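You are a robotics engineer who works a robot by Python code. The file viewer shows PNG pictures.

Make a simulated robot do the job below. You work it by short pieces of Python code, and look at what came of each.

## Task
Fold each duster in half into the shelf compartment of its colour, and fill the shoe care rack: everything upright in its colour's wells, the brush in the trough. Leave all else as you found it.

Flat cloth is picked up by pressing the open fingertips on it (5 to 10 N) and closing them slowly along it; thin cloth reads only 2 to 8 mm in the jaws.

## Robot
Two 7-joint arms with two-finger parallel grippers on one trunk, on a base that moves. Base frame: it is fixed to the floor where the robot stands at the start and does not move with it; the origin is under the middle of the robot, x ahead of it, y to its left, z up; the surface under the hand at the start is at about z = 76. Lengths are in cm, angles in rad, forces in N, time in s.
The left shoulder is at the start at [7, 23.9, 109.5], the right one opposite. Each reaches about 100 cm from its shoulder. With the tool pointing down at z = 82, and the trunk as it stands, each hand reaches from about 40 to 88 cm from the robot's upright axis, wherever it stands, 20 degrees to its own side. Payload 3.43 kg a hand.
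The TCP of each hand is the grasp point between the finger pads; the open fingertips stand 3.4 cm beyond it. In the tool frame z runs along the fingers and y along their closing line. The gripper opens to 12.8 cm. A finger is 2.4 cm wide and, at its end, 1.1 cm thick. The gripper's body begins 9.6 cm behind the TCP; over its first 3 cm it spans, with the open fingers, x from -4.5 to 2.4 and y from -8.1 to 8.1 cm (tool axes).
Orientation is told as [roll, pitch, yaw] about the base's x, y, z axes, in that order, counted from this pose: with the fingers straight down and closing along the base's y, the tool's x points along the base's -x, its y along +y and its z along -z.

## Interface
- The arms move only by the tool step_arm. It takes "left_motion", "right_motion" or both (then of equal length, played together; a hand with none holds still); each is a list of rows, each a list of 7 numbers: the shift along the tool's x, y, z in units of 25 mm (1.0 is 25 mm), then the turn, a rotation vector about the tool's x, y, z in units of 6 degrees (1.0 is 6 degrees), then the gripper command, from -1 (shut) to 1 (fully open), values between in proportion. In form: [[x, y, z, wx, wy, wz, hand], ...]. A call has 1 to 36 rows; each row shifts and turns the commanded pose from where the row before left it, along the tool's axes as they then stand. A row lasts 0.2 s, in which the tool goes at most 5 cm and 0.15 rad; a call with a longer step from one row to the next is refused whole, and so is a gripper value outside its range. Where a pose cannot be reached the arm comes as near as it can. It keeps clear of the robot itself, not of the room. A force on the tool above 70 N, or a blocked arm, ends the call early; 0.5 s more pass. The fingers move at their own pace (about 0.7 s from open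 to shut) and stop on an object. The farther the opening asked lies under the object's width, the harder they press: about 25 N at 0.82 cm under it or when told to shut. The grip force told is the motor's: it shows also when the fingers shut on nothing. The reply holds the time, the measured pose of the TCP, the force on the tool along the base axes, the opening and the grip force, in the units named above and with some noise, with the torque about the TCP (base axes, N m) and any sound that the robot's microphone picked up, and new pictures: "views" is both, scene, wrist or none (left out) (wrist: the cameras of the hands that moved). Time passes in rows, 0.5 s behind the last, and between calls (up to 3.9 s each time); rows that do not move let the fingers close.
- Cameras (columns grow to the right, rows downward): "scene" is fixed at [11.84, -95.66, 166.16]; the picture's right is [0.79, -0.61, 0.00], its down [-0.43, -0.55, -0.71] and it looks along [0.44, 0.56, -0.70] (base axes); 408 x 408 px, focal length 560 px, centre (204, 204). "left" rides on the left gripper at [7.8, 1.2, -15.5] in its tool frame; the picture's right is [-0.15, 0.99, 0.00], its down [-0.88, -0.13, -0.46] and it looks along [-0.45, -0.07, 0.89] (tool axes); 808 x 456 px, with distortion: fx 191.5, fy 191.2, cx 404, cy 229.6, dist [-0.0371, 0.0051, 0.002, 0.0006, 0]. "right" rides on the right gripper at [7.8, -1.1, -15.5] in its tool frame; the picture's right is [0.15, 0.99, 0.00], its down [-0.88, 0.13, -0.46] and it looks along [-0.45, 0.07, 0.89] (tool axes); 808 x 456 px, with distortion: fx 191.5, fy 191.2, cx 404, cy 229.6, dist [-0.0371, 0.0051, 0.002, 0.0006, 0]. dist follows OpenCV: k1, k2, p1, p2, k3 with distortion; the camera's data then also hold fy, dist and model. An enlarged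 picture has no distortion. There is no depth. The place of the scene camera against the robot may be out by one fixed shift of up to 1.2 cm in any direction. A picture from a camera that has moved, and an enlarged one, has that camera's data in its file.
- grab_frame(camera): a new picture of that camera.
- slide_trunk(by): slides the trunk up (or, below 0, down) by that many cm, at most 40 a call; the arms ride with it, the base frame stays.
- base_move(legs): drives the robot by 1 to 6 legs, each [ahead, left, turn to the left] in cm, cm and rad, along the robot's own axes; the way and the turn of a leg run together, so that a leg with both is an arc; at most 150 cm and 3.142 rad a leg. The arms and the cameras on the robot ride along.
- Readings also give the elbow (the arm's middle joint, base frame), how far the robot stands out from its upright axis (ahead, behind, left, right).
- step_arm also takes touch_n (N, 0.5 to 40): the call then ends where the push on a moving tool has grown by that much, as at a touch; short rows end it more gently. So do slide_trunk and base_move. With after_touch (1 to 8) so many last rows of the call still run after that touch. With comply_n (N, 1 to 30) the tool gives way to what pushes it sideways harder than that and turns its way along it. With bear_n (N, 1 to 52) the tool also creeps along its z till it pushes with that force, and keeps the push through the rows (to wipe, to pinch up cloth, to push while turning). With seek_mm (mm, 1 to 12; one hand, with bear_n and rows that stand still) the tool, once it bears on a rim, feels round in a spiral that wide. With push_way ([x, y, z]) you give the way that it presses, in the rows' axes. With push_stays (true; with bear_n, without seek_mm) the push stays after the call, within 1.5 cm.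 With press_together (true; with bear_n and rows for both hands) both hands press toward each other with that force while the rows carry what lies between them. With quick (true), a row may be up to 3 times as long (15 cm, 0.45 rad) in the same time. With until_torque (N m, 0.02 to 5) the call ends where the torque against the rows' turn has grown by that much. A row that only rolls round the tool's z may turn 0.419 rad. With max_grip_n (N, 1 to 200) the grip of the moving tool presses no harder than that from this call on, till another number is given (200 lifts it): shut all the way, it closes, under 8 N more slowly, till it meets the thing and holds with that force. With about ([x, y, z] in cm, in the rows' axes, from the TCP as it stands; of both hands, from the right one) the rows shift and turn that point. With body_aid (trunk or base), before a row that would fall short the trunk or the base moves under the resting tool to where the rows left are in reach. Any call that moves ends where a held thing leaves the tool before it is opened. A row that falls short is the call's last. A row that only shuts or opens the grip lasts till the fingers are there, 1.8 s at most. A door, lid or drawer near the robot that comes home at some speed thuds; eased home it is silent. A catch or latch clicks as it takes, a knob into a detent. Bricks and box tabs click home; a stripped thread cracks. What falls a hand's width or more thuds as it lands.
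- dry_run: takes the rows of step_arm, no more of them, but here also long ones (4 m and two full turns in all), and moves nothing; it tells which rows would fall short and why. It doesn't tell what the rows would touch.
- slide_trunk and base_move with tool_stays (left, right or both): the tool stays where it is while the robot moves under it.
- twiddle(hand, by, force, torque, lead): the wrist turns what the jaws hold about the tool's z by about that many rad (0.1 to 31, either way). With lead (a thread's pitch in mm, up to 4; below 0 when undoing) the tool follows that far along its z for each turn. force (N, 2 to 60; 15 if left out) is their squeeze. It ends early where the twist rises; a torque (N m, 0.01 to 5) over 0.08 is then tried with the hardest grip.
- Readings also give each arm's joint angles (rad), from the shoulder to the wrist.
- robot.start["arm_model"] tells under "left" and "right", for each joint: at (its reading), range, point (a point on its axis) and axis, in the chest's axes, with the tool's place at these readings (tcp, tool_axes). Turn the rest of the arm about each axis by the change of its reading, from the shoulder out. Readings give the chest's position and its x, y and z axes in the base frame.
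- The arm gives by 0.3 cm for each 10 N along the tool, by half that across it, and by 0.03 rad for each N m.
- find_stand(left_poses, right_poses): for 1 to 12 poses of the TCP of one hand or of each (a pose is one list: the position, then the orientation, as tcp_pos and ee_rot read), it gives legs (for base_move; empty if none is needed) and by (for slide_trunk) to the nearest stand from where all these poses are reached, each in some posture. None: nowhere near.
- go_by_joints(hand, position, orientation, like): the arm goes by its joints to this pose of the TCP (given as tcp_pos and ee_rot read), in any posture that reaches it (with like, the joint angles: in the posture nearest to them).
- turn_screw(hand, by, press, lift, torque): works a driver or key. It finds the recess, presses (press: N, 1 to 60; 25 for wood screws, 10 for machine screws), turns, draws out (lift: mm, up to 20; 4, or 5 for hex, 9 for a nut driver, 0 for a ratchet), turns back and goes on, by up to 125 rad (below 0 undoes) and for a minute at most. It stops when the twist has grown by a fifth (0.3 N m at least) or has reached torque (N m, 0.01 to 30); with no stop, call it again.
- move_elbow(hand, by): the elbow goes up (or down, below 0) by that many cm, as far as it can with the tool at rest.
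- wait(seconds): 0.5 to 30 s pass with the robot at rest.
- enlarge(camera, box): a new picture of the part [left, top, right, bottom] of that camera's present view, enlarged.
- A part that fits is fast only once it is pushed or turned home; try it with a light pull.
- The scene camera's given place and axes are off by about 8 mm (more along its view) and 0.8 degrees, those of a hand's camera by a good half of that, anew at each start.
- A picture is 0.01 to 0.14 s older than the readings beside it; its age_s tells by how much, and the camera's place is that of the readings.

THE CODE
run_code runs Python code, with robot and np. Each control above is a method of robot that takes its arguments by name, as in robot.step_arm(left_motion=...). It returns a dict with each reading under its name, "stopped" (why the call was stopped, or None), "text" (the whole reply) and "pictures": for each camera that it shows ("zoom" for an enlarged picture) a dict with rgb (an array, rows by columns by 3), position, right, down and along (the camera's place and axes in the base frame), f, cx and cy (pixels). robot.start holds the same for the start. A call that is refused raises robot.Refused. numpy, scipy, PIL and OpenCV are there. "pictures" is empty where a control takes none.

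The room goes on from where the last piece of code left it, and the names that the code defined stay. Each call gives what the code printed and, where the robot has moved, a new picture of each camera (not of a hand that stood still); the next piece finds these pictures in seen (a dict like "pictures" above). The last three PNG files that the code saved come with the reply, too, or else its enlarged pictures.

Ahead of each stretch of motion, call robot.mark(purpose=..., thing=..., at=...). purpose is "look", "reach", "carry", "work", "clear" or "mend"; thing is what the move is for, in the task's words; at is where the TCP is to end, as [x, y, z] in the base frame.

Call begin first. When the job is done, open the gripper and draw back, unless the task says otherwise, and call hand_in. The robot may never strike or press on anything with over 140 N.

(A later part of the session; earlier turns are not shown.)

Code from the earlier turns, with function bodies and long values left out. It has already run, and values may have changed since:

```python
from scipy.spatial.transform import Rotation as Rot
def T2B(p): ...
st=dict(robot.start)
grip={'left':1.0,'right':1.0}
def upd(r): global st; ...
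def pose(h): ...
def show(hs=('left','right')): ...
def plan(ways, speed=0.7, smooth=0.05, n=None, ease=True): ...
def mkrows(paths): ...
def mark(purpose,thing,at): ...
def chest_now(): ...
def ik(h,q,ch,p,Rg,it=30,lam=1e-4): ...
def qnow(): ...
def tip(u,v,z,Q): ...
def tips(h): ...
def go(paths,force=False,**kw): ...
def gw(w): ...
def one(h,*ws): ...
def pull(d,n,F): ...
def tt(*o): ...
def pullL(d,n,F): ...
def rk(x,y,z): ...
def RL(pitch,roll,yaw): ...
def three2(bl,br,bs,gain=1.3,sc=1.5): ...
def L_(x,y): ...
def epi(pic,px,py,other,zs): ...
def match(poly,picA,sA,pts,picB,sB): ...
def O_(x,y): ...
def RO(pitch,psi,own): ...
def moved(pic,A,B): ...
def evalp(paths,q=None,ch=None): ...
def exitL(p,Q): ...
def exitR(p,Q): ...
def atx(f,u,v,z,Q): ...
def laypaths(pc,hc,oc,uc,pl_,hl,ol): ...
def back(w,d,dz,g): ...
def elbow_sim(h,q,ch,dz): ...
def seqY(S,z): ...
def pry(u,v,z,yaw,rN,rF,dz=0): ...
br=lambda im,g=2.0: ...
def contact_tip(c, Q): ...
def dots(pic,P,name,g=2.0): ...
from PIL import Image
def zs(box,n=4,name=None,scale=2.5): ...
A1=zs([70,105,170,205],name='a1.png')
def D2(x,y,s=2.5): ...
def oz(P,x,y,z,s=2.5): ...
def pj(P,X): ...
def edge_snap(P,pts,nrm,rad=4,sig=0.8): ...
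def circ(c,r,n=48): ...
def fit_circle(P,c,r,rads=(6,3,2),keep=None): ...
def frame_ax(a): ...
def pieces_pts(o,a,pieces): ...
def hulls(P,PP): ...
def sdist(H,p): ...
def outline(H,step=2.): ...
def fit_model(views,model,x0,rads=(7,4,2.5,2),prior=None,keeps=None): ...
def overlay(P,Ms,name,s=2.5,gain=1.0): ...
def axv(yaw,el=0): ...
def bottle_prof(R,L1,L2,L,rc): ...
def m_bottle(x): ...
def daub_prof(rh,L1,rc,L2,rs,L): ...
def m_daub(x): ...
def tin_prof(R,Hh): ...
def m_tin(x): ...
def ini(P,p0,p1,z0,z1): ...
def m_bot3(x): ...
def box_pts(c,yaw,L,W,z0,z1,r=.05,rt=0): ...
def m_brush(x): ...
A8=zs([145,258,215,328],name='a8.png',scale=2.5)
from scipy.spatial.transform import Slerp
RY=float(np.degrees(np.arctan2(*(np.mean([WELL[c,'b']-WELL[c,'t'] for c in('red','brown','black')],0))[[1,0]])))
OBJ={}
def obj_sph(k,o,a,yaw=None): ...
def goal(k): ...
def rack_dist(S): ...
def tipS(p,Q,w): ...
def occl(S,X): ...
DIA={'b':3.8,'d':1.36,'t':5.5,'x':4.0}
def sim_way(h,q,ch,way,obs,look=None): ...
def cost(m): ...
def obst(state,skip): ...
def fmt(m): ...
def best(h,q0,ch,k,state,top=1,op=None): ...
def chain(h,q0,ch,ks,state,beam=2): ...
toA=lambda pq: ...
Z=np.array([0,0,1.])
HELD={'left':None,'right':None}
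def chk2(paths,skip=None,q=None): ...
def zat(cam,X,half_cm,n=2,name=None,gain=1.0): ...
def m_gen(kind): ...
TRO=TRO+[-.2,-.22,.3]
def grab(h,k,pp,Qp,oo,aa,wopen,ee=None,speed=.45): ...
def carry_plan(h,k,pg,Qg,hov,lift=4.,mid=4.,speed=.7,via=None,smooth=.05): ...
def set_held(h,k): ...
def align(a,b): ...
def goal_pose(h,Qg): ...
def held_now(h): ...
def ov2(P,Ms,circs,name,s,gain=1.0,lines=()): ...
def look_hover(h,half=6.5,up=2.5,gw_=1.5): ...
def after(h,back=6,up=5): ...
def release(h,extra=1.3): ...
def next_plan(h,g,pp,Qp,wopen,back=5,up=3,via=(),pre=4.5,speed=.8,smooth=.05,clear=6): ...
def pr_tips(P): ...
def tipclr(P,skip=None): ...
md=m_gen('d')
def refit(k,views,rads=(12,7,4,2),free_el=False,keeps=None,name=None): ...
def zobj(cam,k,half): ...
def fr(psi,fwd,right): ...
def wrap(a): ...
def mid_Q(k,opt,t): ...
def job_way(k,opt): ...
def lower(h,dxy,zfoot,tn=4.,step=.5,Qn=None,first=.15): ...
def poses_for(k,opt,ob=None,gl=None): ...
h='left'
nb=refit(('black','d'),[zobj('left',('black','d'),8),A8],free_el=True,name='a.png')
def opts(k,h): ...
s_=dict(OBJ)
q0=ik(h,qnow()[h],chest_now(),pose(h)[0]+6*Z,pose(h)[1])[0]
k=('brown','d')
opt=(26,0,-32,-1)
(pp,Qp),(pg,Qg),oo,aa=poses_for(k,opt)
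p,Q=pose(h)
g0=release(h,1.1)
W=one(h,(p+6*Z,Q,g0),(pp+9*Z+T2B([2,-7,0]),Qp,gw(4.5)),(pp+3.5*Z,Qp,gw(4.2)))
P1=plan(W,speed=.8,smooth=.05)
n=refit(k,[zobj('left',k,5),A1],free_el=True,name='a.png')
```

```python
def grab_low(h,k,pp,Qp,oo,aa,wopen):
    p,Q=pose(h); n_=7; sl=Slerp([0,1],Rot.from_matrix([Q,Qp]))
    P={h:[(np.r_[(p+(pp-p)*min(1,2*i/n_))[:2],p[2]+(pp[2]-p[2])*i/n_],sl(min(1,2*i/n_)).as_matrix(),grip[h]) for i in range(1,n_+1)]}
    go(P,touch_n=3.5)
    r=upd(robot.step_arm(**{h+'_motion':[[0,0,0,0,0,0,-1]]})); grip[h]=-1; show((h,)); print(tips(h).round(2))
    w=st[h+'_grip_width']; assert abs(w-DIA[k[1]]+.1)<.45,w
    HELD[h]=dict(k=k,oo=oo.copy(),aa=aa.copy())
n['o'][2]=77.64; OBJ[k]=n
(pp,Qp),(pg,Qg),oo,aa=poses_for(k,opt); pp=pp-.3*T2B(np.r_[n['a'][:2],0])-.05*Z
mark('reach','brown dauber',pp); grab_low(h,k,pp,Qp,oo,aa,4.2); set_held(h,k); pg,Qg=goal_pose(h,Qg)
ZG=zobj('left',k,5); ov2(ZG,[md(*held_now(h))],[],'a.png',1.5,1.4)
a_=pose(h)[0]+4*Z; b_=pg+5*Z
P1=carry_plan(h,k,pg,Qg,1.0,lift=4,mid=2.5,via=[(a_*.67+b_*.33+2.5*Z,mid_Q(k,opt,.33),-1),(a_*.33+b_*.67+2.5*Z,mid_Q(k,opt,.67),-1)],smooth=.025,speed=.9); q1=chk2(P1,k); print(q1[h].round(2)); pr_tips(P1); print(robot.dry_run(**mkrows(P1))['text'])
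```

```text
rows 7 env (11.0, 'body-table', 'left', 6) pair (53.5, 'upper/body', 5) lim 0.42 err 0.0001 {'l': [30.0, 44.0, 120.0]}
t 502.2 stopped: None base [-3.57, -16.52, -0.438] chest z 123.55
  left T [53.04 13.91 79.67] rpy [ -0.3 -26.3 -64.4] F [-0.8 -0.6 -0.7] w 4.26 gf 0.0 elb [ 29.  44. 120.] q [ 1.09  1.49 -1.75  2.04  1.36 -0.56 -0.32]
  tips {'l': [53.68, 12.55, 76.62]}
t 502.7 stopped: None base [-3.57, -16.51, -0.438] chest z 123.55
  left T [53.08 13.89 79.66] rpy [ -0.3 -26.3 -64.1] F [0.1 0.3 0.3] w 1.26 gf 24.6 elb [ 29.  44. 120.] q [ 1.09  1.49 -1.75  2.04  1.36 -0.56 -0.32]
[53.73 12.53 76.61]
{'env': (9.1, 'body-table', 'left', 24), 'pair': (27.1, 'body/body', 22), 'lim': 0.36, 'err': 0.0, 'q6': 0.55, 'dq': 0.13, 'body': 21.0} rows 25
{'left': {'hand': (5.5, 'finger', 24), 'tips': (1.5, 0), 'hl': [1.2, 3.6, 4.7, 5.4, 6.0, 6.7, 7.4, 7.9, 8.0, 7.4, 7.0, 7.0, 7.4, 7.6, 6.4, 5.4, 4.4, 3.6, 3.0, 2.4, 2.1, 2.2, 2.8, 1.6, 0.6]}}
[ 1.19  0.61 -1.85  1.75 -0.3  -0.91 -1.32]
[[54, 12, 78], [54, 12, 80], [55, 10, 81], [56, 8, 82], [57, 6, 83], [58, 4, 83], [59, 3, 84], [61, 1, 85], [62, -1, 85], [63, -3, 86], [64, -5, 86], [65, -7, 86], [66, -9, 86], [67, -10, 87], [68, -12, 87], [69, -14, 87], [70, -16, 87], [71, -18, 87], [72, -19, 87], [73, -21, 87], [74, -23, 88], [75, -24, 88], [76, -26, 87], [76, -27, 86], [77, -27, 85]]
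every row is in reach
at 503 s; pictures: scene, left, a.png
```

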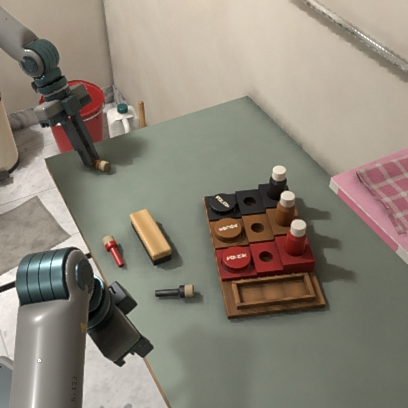

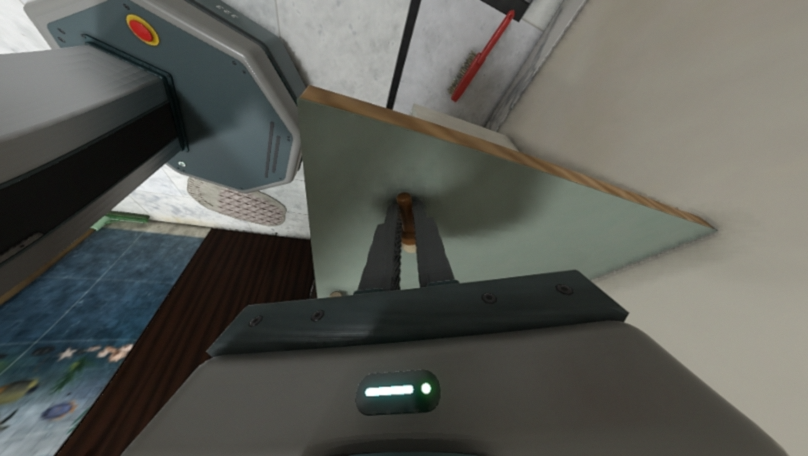

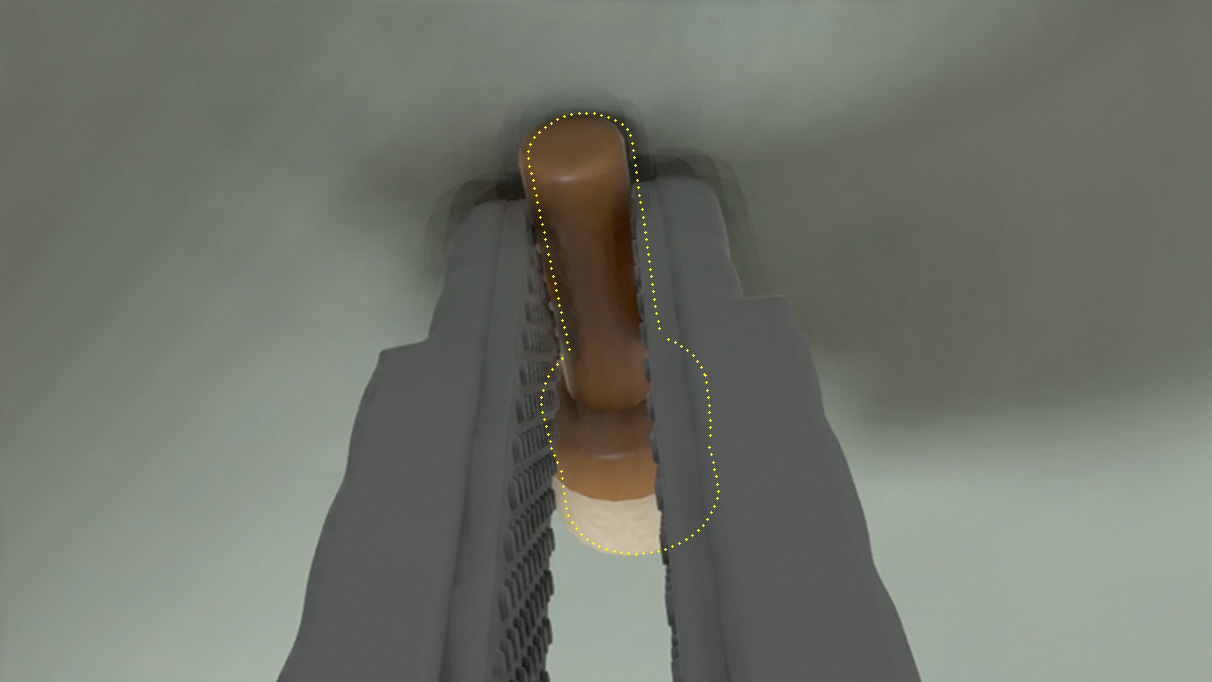

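```python
mark('carry','brown dauber',pg); go(P1); V=look_hover('left',up=2,gw_=1.6)
```

```text
rows 25 env (9.1, 'body-table', 'left', 24) pair (27.1, 'body/body', 22) lim 0.36 err 0.0000 {'l': [51.0, 17.0, 109.0]}
t 508.7 stopped: None base [-3.57, -16.52, -0.438] chest z 123.44
  left T [ 73.87 -25.32  86.28] rpy [ -0.5  70.  147.8] F [ 0.7 -0.4 -0.2] w 1.26 gf 25.1 elb [ 52.  17. 110.] q [ 1.22  0.61 -1.88  1.77 -0.3  -0.93 -1.29]
  tips {'l': [76.59, -27.0, 85.12]}
model foot [ 76.18 -26.73  80.22] axis [ 0.    -0.004  1.   ] well [ 76.17 -26.76  79.34   1.44]
at 509 s; pictures: scene, left, a.png, b.png
```

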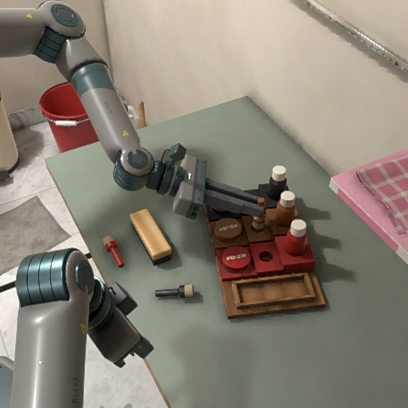

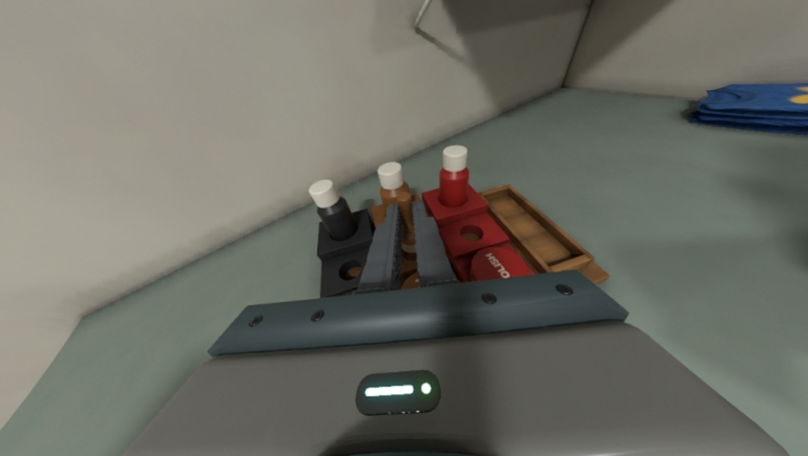

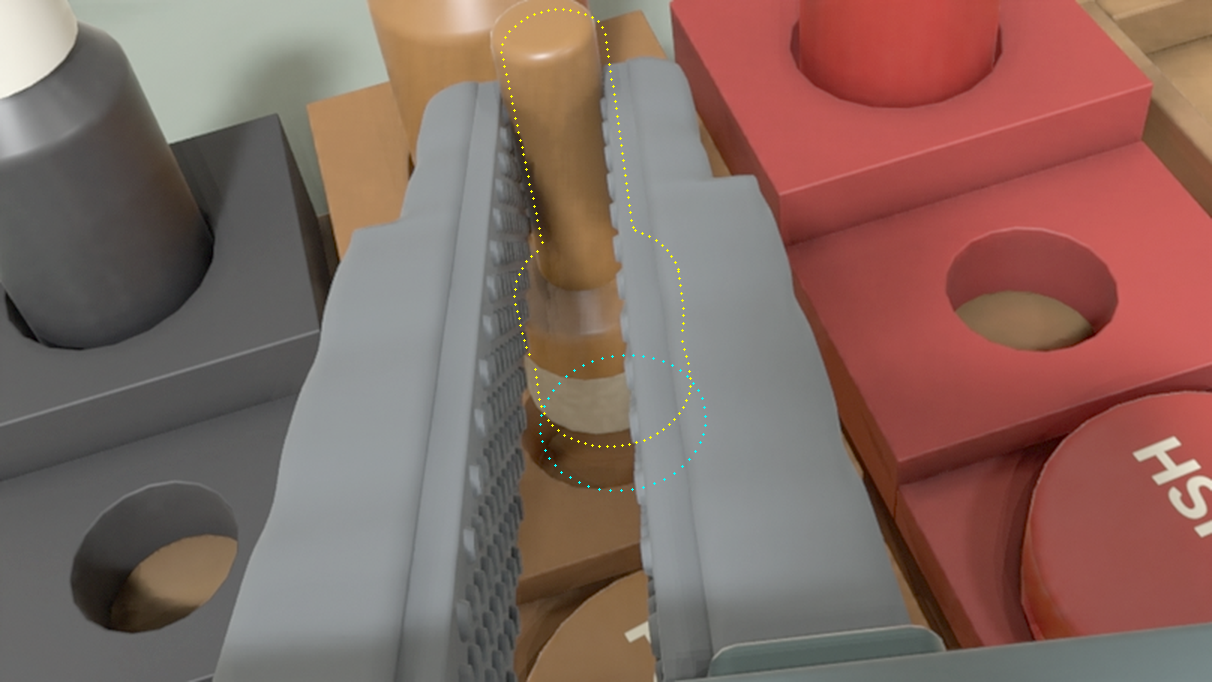

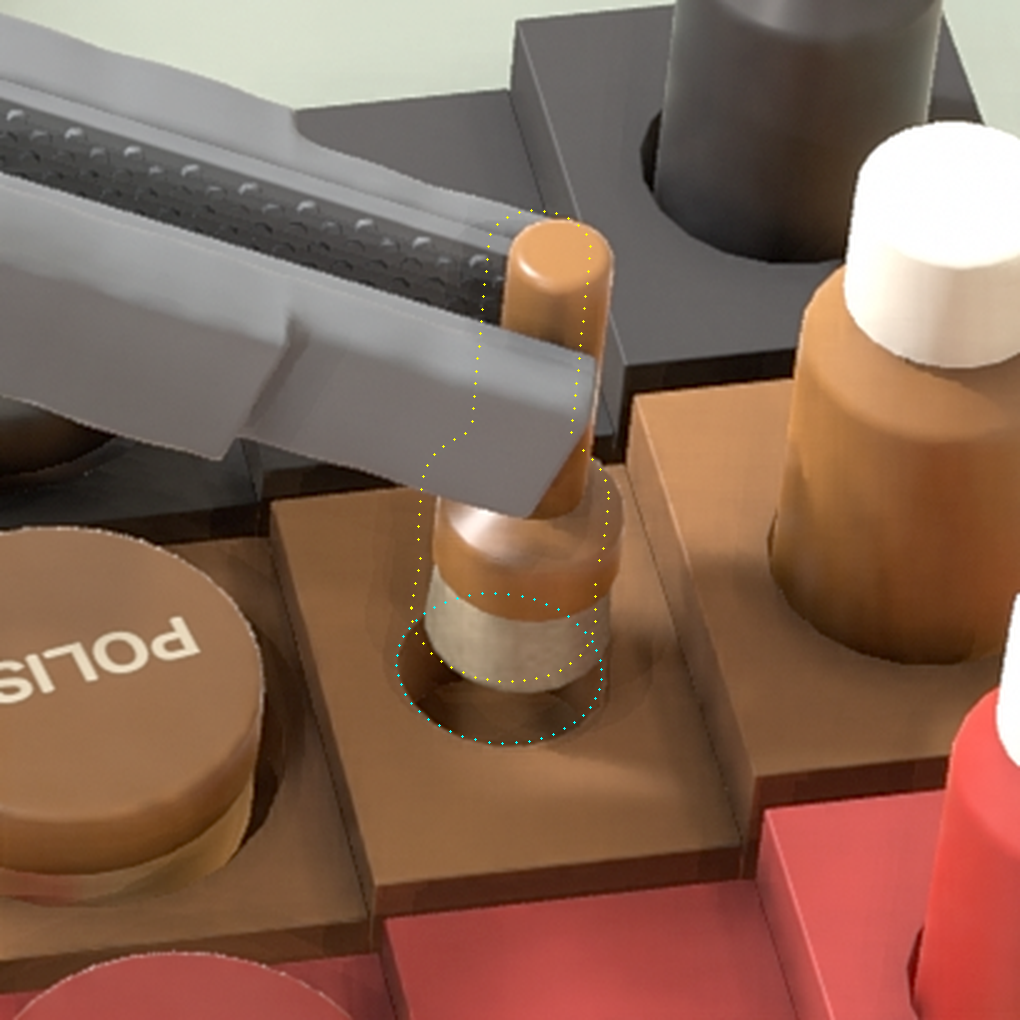

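```python
r=lower('left',fr(-32,-.18,-.09),77.4,step=.4,first=.15,tn=3)
OBJs=dict(OBJ); OBJs[k]=goal(k)
def opts(k,h):
    if k[1] in'bd': return [(th,own,hh,dn) for th in(25,32,40) for own in(0,180) for hh in((-60,-45,-25) if h=='left' else(-20,0,20)) for dn in(0,1,-1)]
    y=OBJ[k]['yaw']; return [(th,y+a,own,RY) for a in(0,-180) for own in(0,180) for th in(10,18)]
for r in best('left',after('left'),chest_now(),('black','d'),OBJs,4): print('L',r[0],r[1],fmt(r[3]),r[2].round(1))
for r in best('right',qnow()['right'],chest_now(),('black','d'),OBJs,4): print('R',r[0],r[1],fmt(r[3]),r[2].round(1))
for r in best('right',qnow()['right'],chest_now(),('red','d'),OBJs,4): print('R red',r[0],r[1],fmt(r[3]),r[2].round(1))
```

```text
rows 8 env (6.4, 'body-table', 'left', 7) pair (27.6, 'body/finger', 0) lim 0.68 err 0.0000 {'l': [51.0, 16.0, 108.0]}
t 510.7 stopped: None base [-3.57, -16.52, -0.438] chest z 123.44
  left T [ 73.74 -25.04  83.68] rpy [ -0.4  70.1 147.8] F [ 0.4 -0.2  0.6] w 1.26 gf 24.8 elb [ 51.  16. 108.] q [ 1.16  0.6  -1.88  1.72 -0.36 -0.91 -1.26]
  tips {'l': [76.45, -26.72, 82.52]}
foot [ 76.05 -26.45  77.62] [-0.    -0.003  1.   ]
L 3.34 (40.0, 180.0, -60.0, 0.0) lim 0.30 q4 1.50 q6 0.54 env (7.7, 'cam-table') it 4.35 body 17.60 trav 3.31 occ 13.02 [ 0.8  0.9 -1.   1.7  1.3 -0.6 -0.2]
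L 3.42 (40.0, 180.0, -60.0, 1.0) lim 0.30 q4 1.50 q6 0.54 env (7.7, 'cam-table') it 4.35 body 17.60 trav 3.39 occ 13.02 [ 0.8  0.9 -1.   1.7  1.3 -0.6 -0.2]
L 3.46 (40.0, 180.0, -45.0, 1.0) lim 0.30 q4 1.65 q6 0.69 env (7.7, 'cam-table') it 4.31 body 17.60 trav 3.42 occ 11.42 [ 0.6  0.8 -0.7  1.9  0.7 -0.8  0.3]
L 3.49 (40.0, 180.0, -45.0, 0.0) lim 0.30 q4 1.65 q6 0.69 env (7.7, 'cam-table') it 4.31 body 17.60 trav 3.45 occ 11.42 [ 0.6  0.8 -0.7  1.9  0.7 -0.8  0.3]
R 6.67 (40.0, 180.0, 0.0, -1.0) lim 0.12 q4 1.26 q6 1.07 env (7.7, 'cam-table') it 4.14 body 7.60 trav 4.49 occ 3.77 [ 0.8 -0.1 -1.1  1.6 -0.1 -1.4  0.9]
R 6.74 (32.0, 180.0, 20.0, -1.0) lim 0.12 q4 1.32 q6 0.67 env (4.7, 'cam-table') it 2.47 body 7.90 trav 4.42 occ 1.28 [ 0.7  0.1 -1.   1.7  0.1 -0.9  0.5]
R 6.76 (40.0, 180.0, 0.0, 0.0) lim 0.12 q4 1.26 q6 1.07 env (7.7, 'cam-table') it 4.14 body 7.40 trav 4.58 occ 3.77 [ 0.8 -0.1 -1.1  1.6 -0.1 -1.4  0.9]
R 6.87 (32.0, 180.0, 20.0, 0.0) lim 0.12 q4 1.32 q6 0.67 env (4.7, 'cam-table') it 2.47 body 6.90 trav 4.55 occ 1.28 [ 0.6  0.1 -0.9  1.7  0.1 -0.9  0.5]
R red 5.03 (40.0, 180.0, 0.0, 1.0) lim 0.18 q4 1.63 q6 1.09 env (7.7, 'cam-table') it 3.08 body 8.80 trav 3.61 occ 3.51 [ 0.9  0.4 -1.3  1.9  0.1 -1.3  1.1]
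R red 5.16 (40.0, 180.0, -20.0, 1.0) lim 0.18 q4 1.52 q6 1.23 env (7.7, 'cam-table') it 3.08 body 8.80 trav 3.74 occ 7.00 [ 1.   0.2 -1.4  1.8  0.1 -1.7  1.5]
R red 5.18 (40.0, 180.0, -20.0, 0.0) lim 0.18 q4 1.52 q6 1.42 env (7.7, 'cam-table') it 3.08 body 8.80 trav 3.77 occ 7.00 [ 1.2  0.2 -1.6  1.8  0.2 -1.7  1.6]
R red 5.18 (40.0, 180.0, 0.0, 0.0) lim 0.18 q4 1.63 q6 1.08 env (7.7, 'cam-table') it 3.08 body 8.80 trav 3.76 occ 3.51 [ 1.1  0.4 -1.5  1.9  0.2 -1.3  1.3]
at 511 s; pictures: scene, left
```

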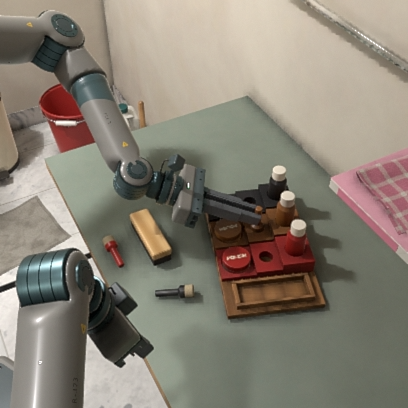

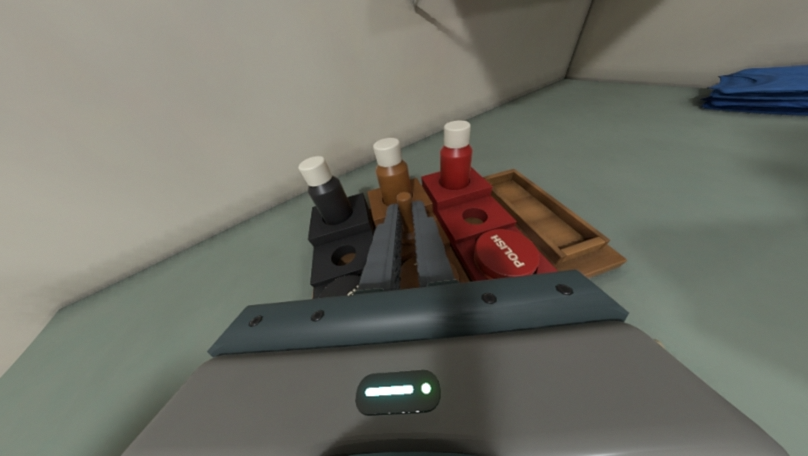

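```python
mark('clear','brown dauber',pose(h)[0]-6*pose(h)[1][:,2]+3*Z); g0=release(h,1.6)
k=('black','d'); opt=(34,180,-50,0)
(pp,Qp),(pg,Qg),oo,aa=poses_for(k,opt); pp=pp-.3*T2B(np.r_[OBJ[k]['a'][:2],0]); p,Q=pose(h)
W=one(h,(p-5*Q[:,2]+2*Z,Q,g0),(pp+8*Z+T2B([3,1,0]),Qp,gw(4.2)),(pp+3.5*Z,Qp,gw(4.2)))
P1=plan(W,speed=.7,smooth=.05); q1=chk2(P1); print(tipclr(P1)); pr_tips(P1); assert min(tipclr(P1)[2:-2])>2
mark('reach','black dauber',pp); go(P1)
n=refit(k,[zobj('left',k,5),A8],free_el=True,name='a.png')
A9=zs([195,160,345,310],name='a9.png')
```

```text
released ('brown', 'd') 2.97 [-0.2 -0.2  0.5]
{'env': (7.2, 'body-table', 'left', 0), 'pair': (9.4, 'body/body', 10), 'lim': 0.4, 'err': 0.0, 'q6': 0.92, 'dq': 0.16, 'body': 19.0} rows 12
{'left': {'hand': (3.5, 'finger', 0), 'tips': (0.7, 0)}}
[0.7, 2.2, 4.3, 4.5, 4.6, 5.4, 6.9, 5.9, 5.5, 4.4, 3.4, 3.0]
[[76, -26, 83], [74, -25, 85], [72, -25, 86], [69, -25, 86], [67, -26, 86], [65, -27, 85], [62, -28, 85], [60, -29, 85], [57, -30, 85], [55, -31, 83], [54, -31, 81], [53, -32, 80]]
rows 12 env (7.2, 'body-table', 'left', 0) pair (9.4, 'body/body', 10) lim 0.40 err 0.0002 {'l': [54.0, 5.0, 111.0]}
t 514.8 stopped: None base [-3.57, -16.51, -0.438] chest z 123.56
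  left T [ 51.25 -30.88  83.11] rpy [ -0.3  34.1 151.9] F [ 0.1 -0.1  0.3] w 4.17 gf 0.1 elb [ 53.   5. 111.] q [ 1.3   0.34 -1.9   2.1   0.52 -1.43 -1.4 ]
  tips {'l': [52.94, -31.76, 80.3]}
('black', 'd') o [ 57.44 -33.8   77.53] d [ 0.08  0.11 -0.09] [152.7  -6.1] was [152.  -7.] res 0.41
at 515 s; pictures: scene, left, a.png, a9.png
```

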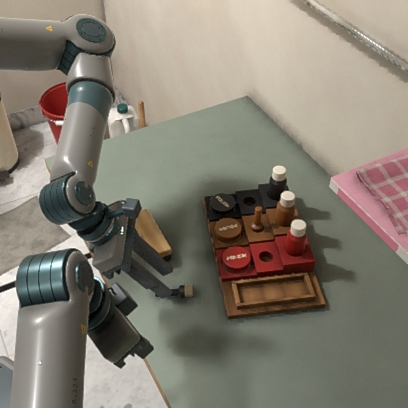

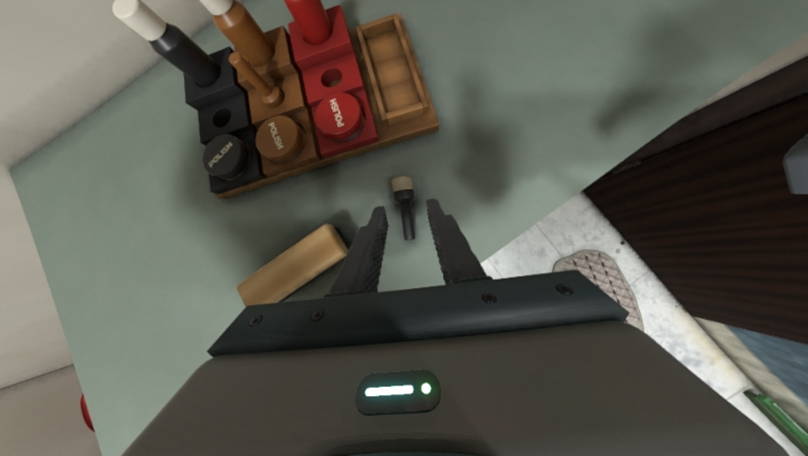

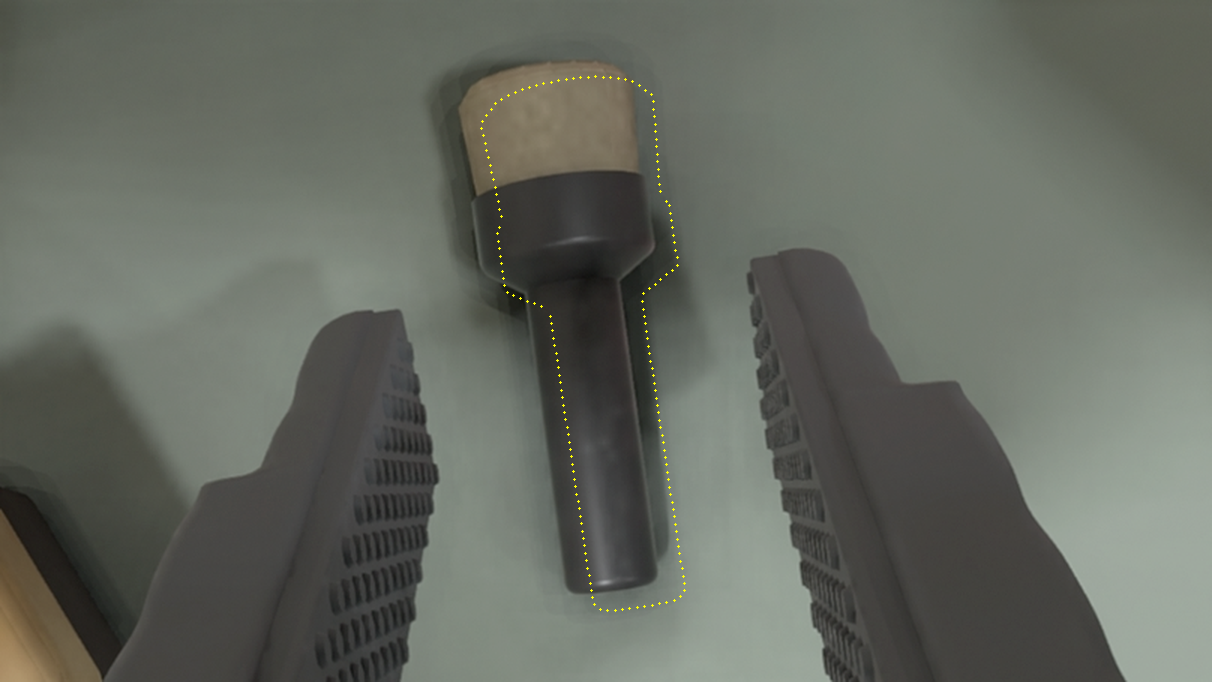

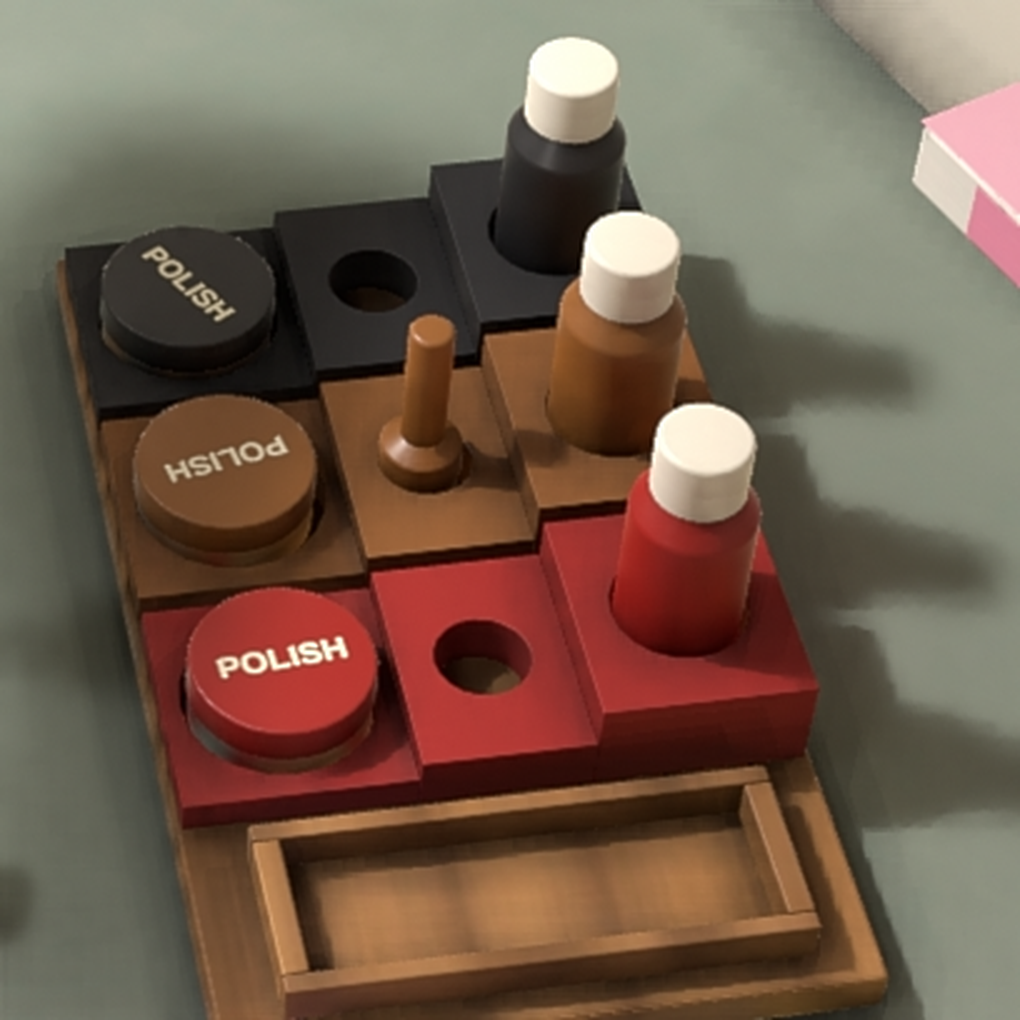

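```python
def refit1(k,P,d=(0,0),name='a.png',z=None,rads=(14,8,4,2)):
    o,a=OBJ[k]['o'].copy(),OBJ[k]['a']; m=m_gen(k[1]); el=np.radians(-6.6); o[2]=z or o[2]
    x0=np.r_[o[:2]+d,np.arctan2(a[1],a[0])]; f=lambda x:m([x[0],x[1],o[2]],axv(x[2],el))
    x,e=fit_model([P],f,x0,rads=rads); print(k,x[:2].round(2),(x[:2]-o[:2]).round(2),np.degrees(x[2]).round(1),np.degrees(x0[2]).round(1),round(e,2)); ov2(P,[f(x)],[],name,1.5,1.3)
    return dict(o=np.r_[x[:2],o[2]],a=axv(x[2],el))
n=refit1(k,zobj('left',k,5),d=fr(-28,.3,-.42),z=77.62)
```

```text
('black', 'd') [ 57.82 -33.67] [0.46 0.25] 152.1 152.0 0.42
at 515 s; pictures: a.png
```

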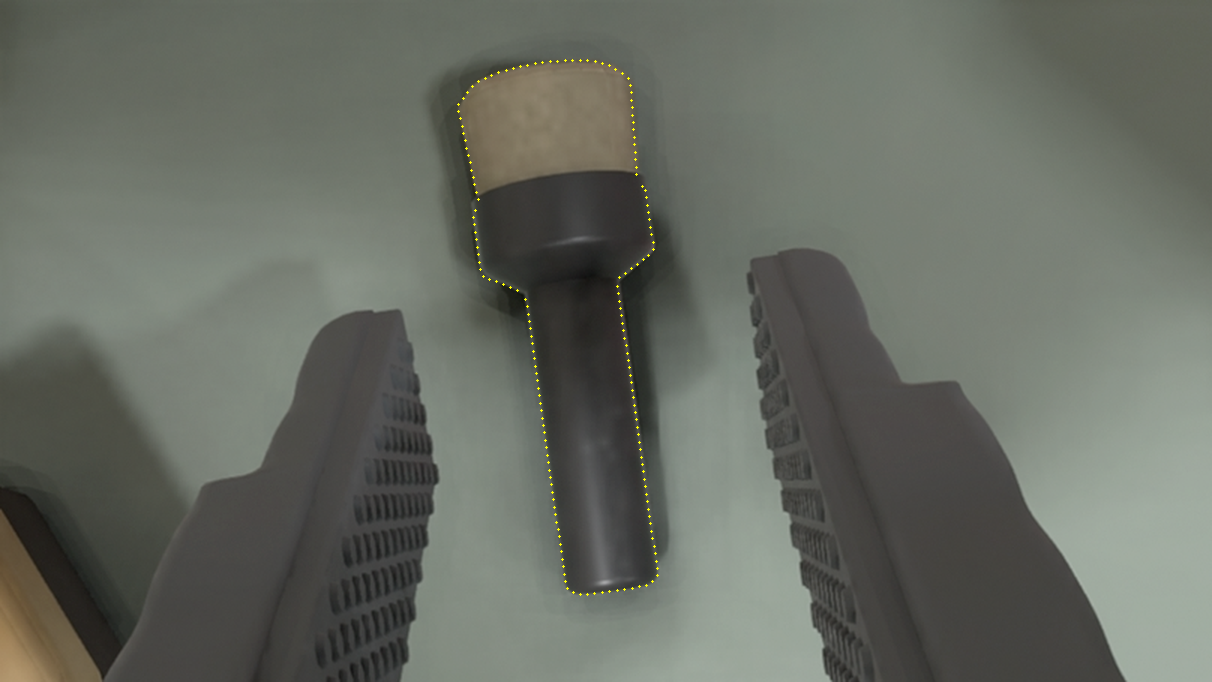

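```python
n['o'][:2]-=[.08,.08]; OBJ[k]=n
(pp,Qp),(pg,Qg),oo,aa=poses_for(k,opt); pp=pp-.4*T2B(np.r_[n['a'][:2],0])-.2*Z
mark('reach','black dauber',pp); grab_low(h,k,pp,Qp,oo,aa,4.2); set_held(h,k); pg,Qg=goal_pose(h,Qg)
ZG=zobj('left',k,5); ov2(ZG,[md(*held_now(h))],[],'a.png',1.5,1.4)
sl=Slerp([0,1],Rot.from_matrix([pose(h)[1],Qg]))
P1=carry_plan(h,k,pg,Qg,1.0,lift=4,mid=2.5,via=[(T2B([60,-24,89.5]),sl(.33).as_matrix(),-1),(T2B([69,-16,90.5]),sl(.7).as_matrix(),-1)],smooth=.025,speed=.9); q1=chk2(P1,k); print(q1[h].round(2)); pr_tips(P1); print(robot.dry_run(**mkrows(P1))['text'])
```

```text
rows 7 env (9.1, 'body-table', 'left', 6) pair (9.9, 'body/body', 0) lim 0.43 err 0.0001 {'l': [53.0, 5.0, 109.0]}
t 516.7 stopped: None base [-3.57, -16.52, -0.438] chest z 123.56
  left T [ 52.04 -30.68  79.52] rpy [  0.3  34.  152.1] F [-0.2  0.4 -0.4] w 4.17 gf 0.1 elb [ 53.   5. 109.] q [ 1.25  0.35 -1.93  2.04  0.46 -1.36 -1.41]
  tips {'l': [53.71, -31.59, 76.7]}
t 517.4 stopped: None base [-3.57, -16.51, -0.438] chest z 123.56
  left T [ 52.09 -30.61  79.52] rpy [  0.2  33.9 152.1] F [0.1 1.3 0.8] w 1.26 gf 24.5 elb [ 53.   5. 109.] q [ 1.25  0.35 -1.93  2.03  0.46 -1.36 -1.41]
[ 53.76 -31.51  76.7 ]
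{'env': (7.7, 'cam-table', 'left', 24), 'pair': (10.4, 'body/body', 1), 'lim': 0.42, 'err': 0.0, 'q6': 0.48, 'dq': 0.11, 'body': 18.0} rows 25
{'left': {'hand': (5.9, 'finger', 0), 'tips': (1.5, 0), 'hl': [1.2, 3.6, 4.8, 5.0, 4.9, 4.9, 5.3, 5.6, 5.3, 4.9, 4.6, 4.5, 4.6, 4.4, 4.0, 3.7, 3.6, 3.4, 3.0, 2.7, 2.6, 2.9, 3.0, 1.6, 0.7]}}
[ 0.69  0.74 -0.93  1.63  0.83 -0.48  0.15]
[[54, -31, 78], [54, -31, 80], [55, -31, 82], [56, -30, 82], [57, -29, 83], [58, -28, 84], [59, -27, 85], [60, -26, 86], [61, -26, 87], [62, -25, 87], [63, -24, 87], [65, -23, 87], [66, -22, 88], [67, -21, 88], [68, -20, 88], [69, -19, 88], [70, -19, 88], [72, -19, 88], [73, -19, 88], [74, -19, 88], [76, -19, 88], [77, -19, 88], [78, -19, 87], [79, -20, 86], [79, -20, 85]]
every row is in reach
at 517 s; pictures: scene, left, a.png
```

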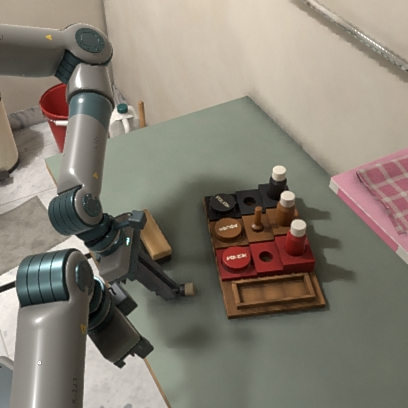

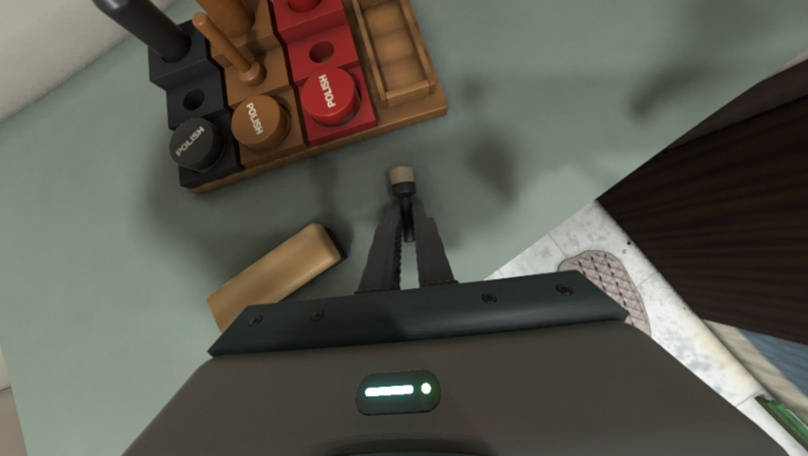

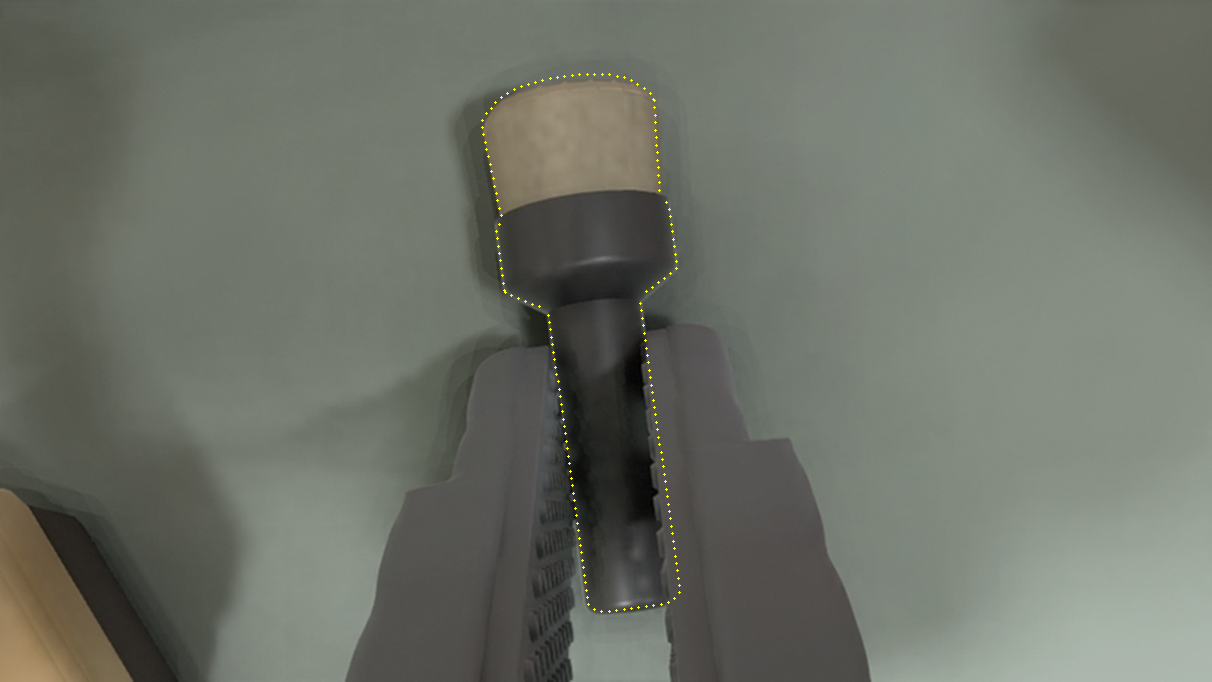

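```python
ZTR=zat('left',TRO,9); Image.fromarray(np.clip(255*(ZTR['rgb']/255.)**(1/1.3),0,255).astype(np.uint8)).resize((1212,684),Image.LANCZOS).save('c.png')
mark('carry','black dauber',pg); go(P1); V=look_hover('left',up=2,gw_=1.9)
```

```text
rows 25 env (7.7, 'cam-table', 'left', 24) pair (10.4, 'body/body', 1) lim 0.42 err 0.0000 {'l': [42.0, 24.0, 99.0]}
t 523.0 stopped: None base [-3.57, -16.51, -0.438] chest z 123.6
  left T [ 77.06 -17.03  86.34] rpy [ -0.2 -63.  -49.7] F [-1.1 -0.4 -0.5] w 1.26 gf 25.0 elb [41. 24. 99.] q [ 0.67  0.75 -0.9   1.64  0.83 -0.48  0.14]
  tips {'l': [79.01, -19.35, 84.8]}
model foot [ 78.76 -19.07  80.15] axis [-0.002  0.005  1.   ] well [ 78.87 -19.24  79.37   1.42]
at 523 s; pictures: scene, left, c.png, a.png, b.png
```

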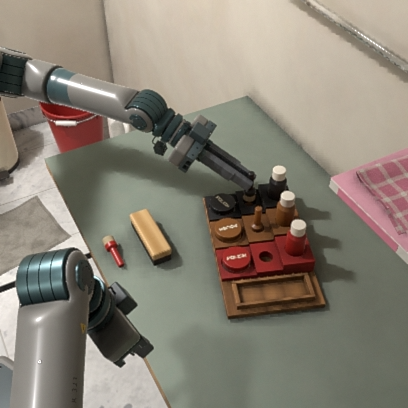

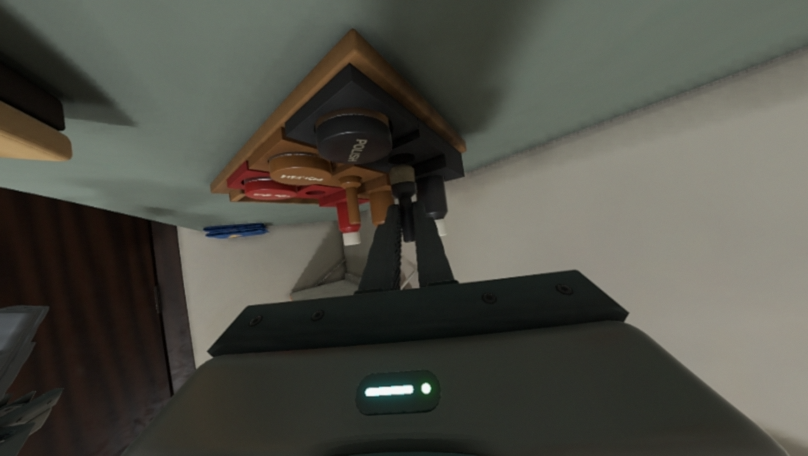

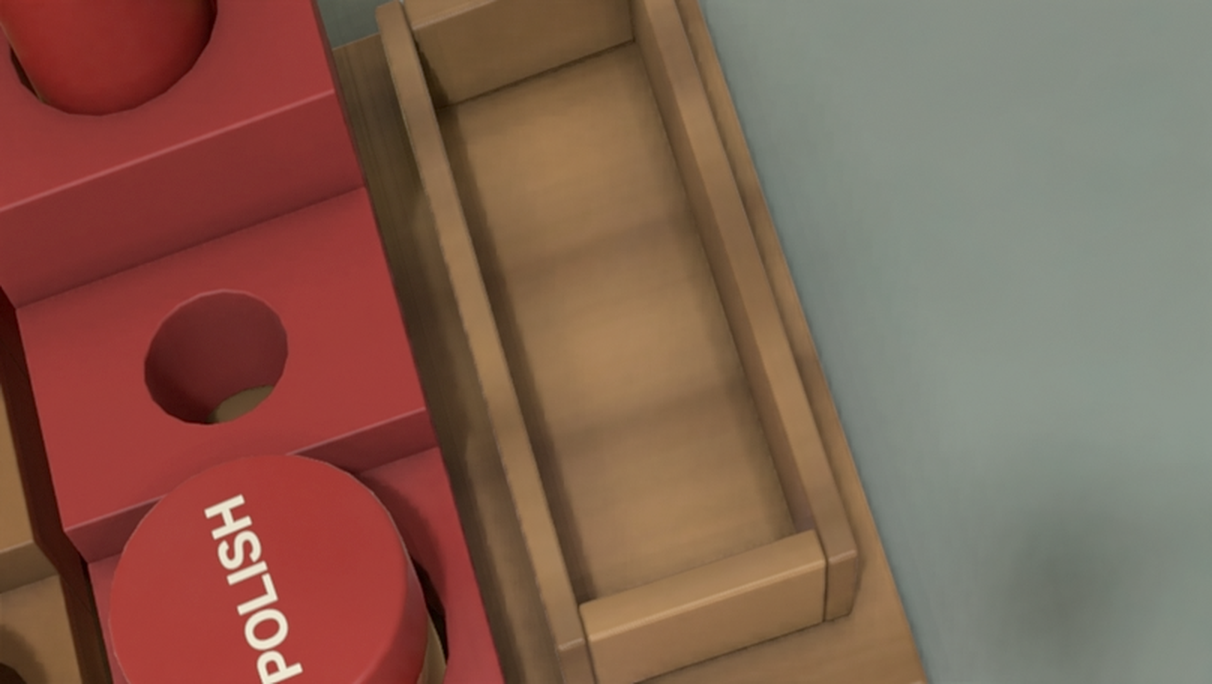

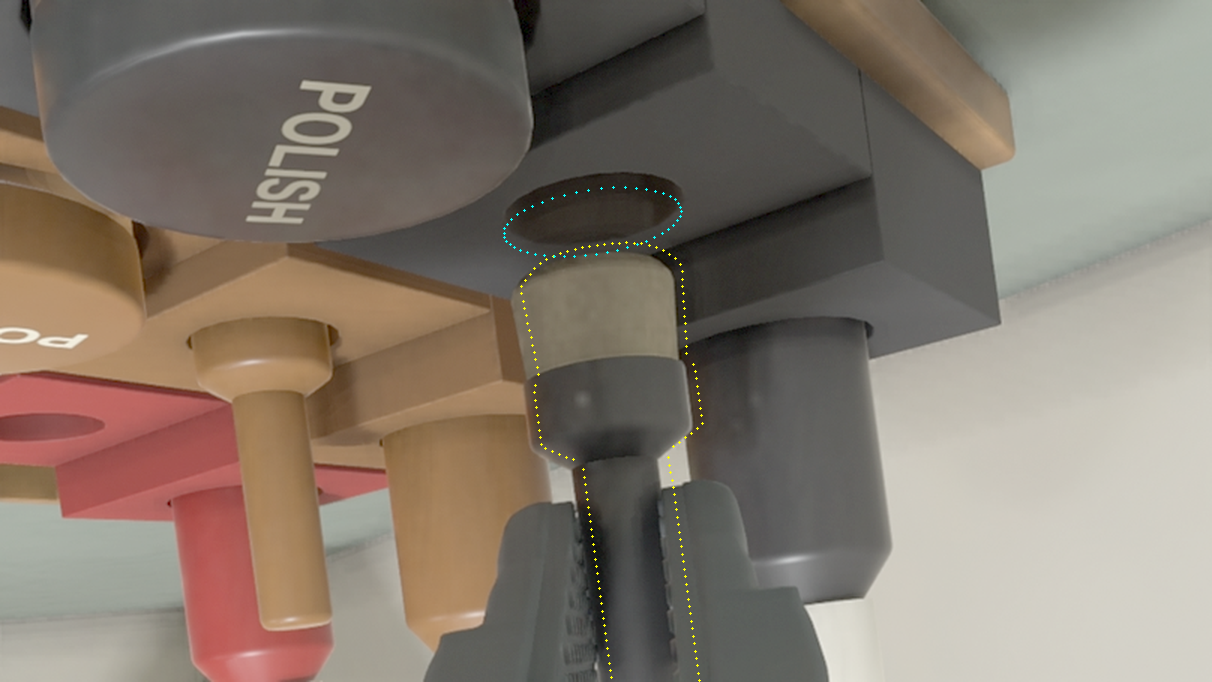

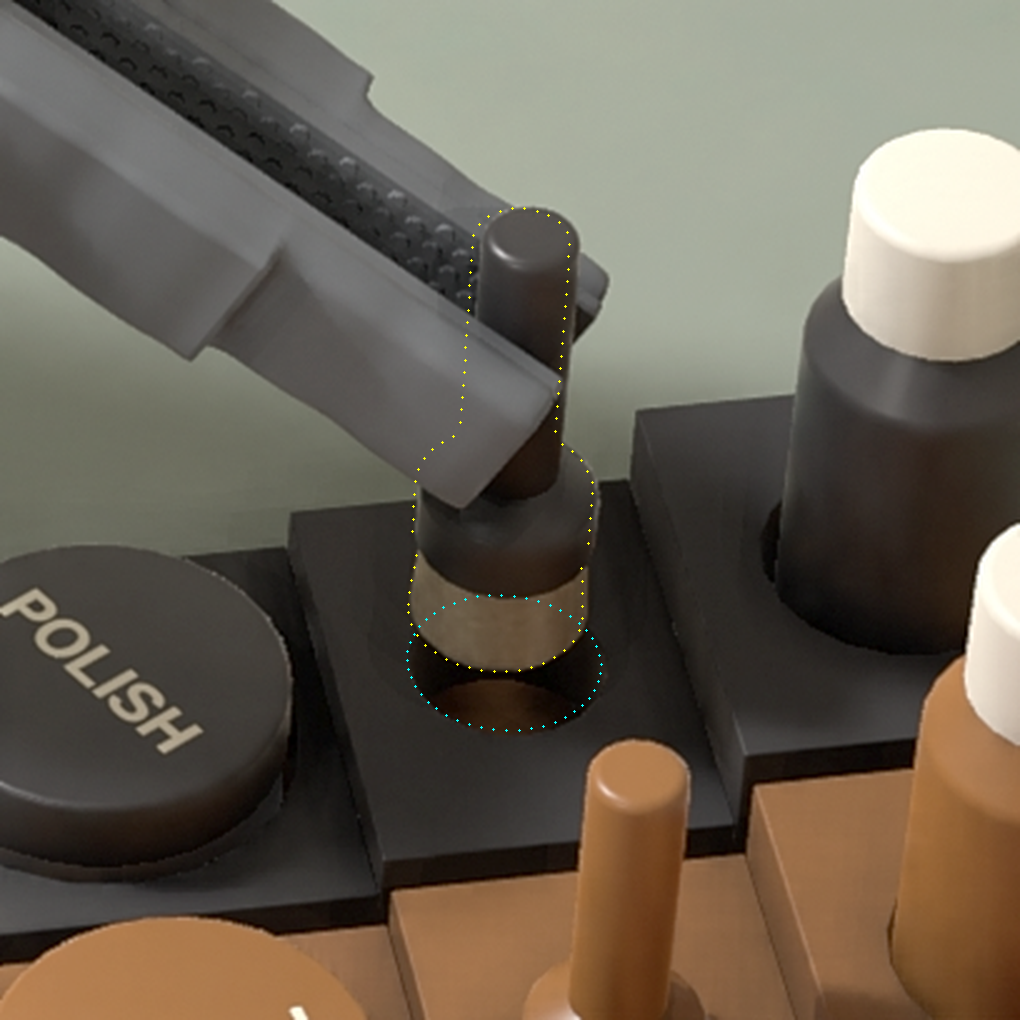

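```python
r=lower('left',fr(-50,.2,-.16),77.2,step=.4,first=.15,tn=3)
OBJs=dict(OBJ); OBJs[k]=goal(k)
b3,s3=chain('right',qnow()['right'],chest_now(),[('red','d'),('brush','x')],OBJs,beam=3)
b3,s3=chain('right',qnow()['right'],chest_now(),[('brush','x'),('red','d')],OBJs,beam=2)
b3,s3=chain('left',after('left'),chest_now(),[('brush','x'),('red','d')],OBJs,beam=2)
```

```text
rows 9 env (4.6, 'cam-table', 'left', 8) pair (38.6, 'body/body', 0) lim 0.89 err 0.0001 {'l': [41.0, 24.0, 98.0]}
t 525.2 stopped: None base [-3.57, -16.52, -0.438] chest z 123.6
  left T [ 77.39 -17.16  83.46] rpy [ -0.1 -63.1 -49.8] F [-0.4  0.6  2.5] w 1.26 gf 25.1 elb [41. 24. 98.] q [ 0.66  0.72 -0.93  1.57  0.85 -0.42  0.1 ]
  tips {'l': [79.34, -19.48, 81.92]}
foot [ 79.1  -19.21  77.28] [-0.004  0.006  1.   ]
   ('red', 'd') (40.0, 180.0, 0.0, 1.0) lim 0.18 q4 1.63 q6 1.09 env (7.7, 'cam-table') it 3.09 body 8.80 trav 3.61 occ 3.51 q [ 0.9  0.4 -1.3  1.9  0.1 -1.3  1.1]
   ('brush', 'x') (10.0, 88.7, 0.0, -20.3) lim 0.44 q4 1.13 q6 1.15 env (4.0, 'wrist-shelf') it 3.04 body 14.90 trav 3.21 occ 0.95 q [ 1.5  0.3 -1.6  1.3  1.3 -1.5  1.1]
  total 8.5
   ('brush', 'x') (10.0, 88.7, 0.0, -20.3) lim 0.22 q4 1.13 q6 1.46 env (4.0, 'wrist-shelf') it 5.28 body 13.30 trav 3.33 occ 0.95 q [ 1.2  0.2 -1.1  1.3  1.  -1.7  1. ]
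   ('red', 'd') (32.0, 0.0, 0.0, 1.0) lim 0.35 q4 1.51 q6 0.85 env (8.0, 'body-table') it 3.60 body 15.10 trav 3.37 occ 4.76 q [ 1.2  0.4 -1.7  1.9 -0.  -1.3 -1.5]
  total 7.9
   ('brush', 'x') (18.0, -91.3, 0.0, -20.3) lim 0.37 q4 1.12 q6 0.71 env (8.0, 'wrist-shelf') it 4.94 body 13.70 trav 3.26 occ 0.95 q [ 1.2  0.1 -1.2  1.3  0.9 -1.6  1. ]
   ('red', 'd') (32.0, 180.0, -25.0, 0.0) lim 0.00 q4 1.41 q6 1.10 env (4.7, 'cam-table') it 3.54 body 15.80 trav 3.21 occ 8.65 q [ 0.9  0.5 -1.4  2.  -0.1 -1.3  1.3]
  total 10.3
at 525 s; pictures: scene, left
```

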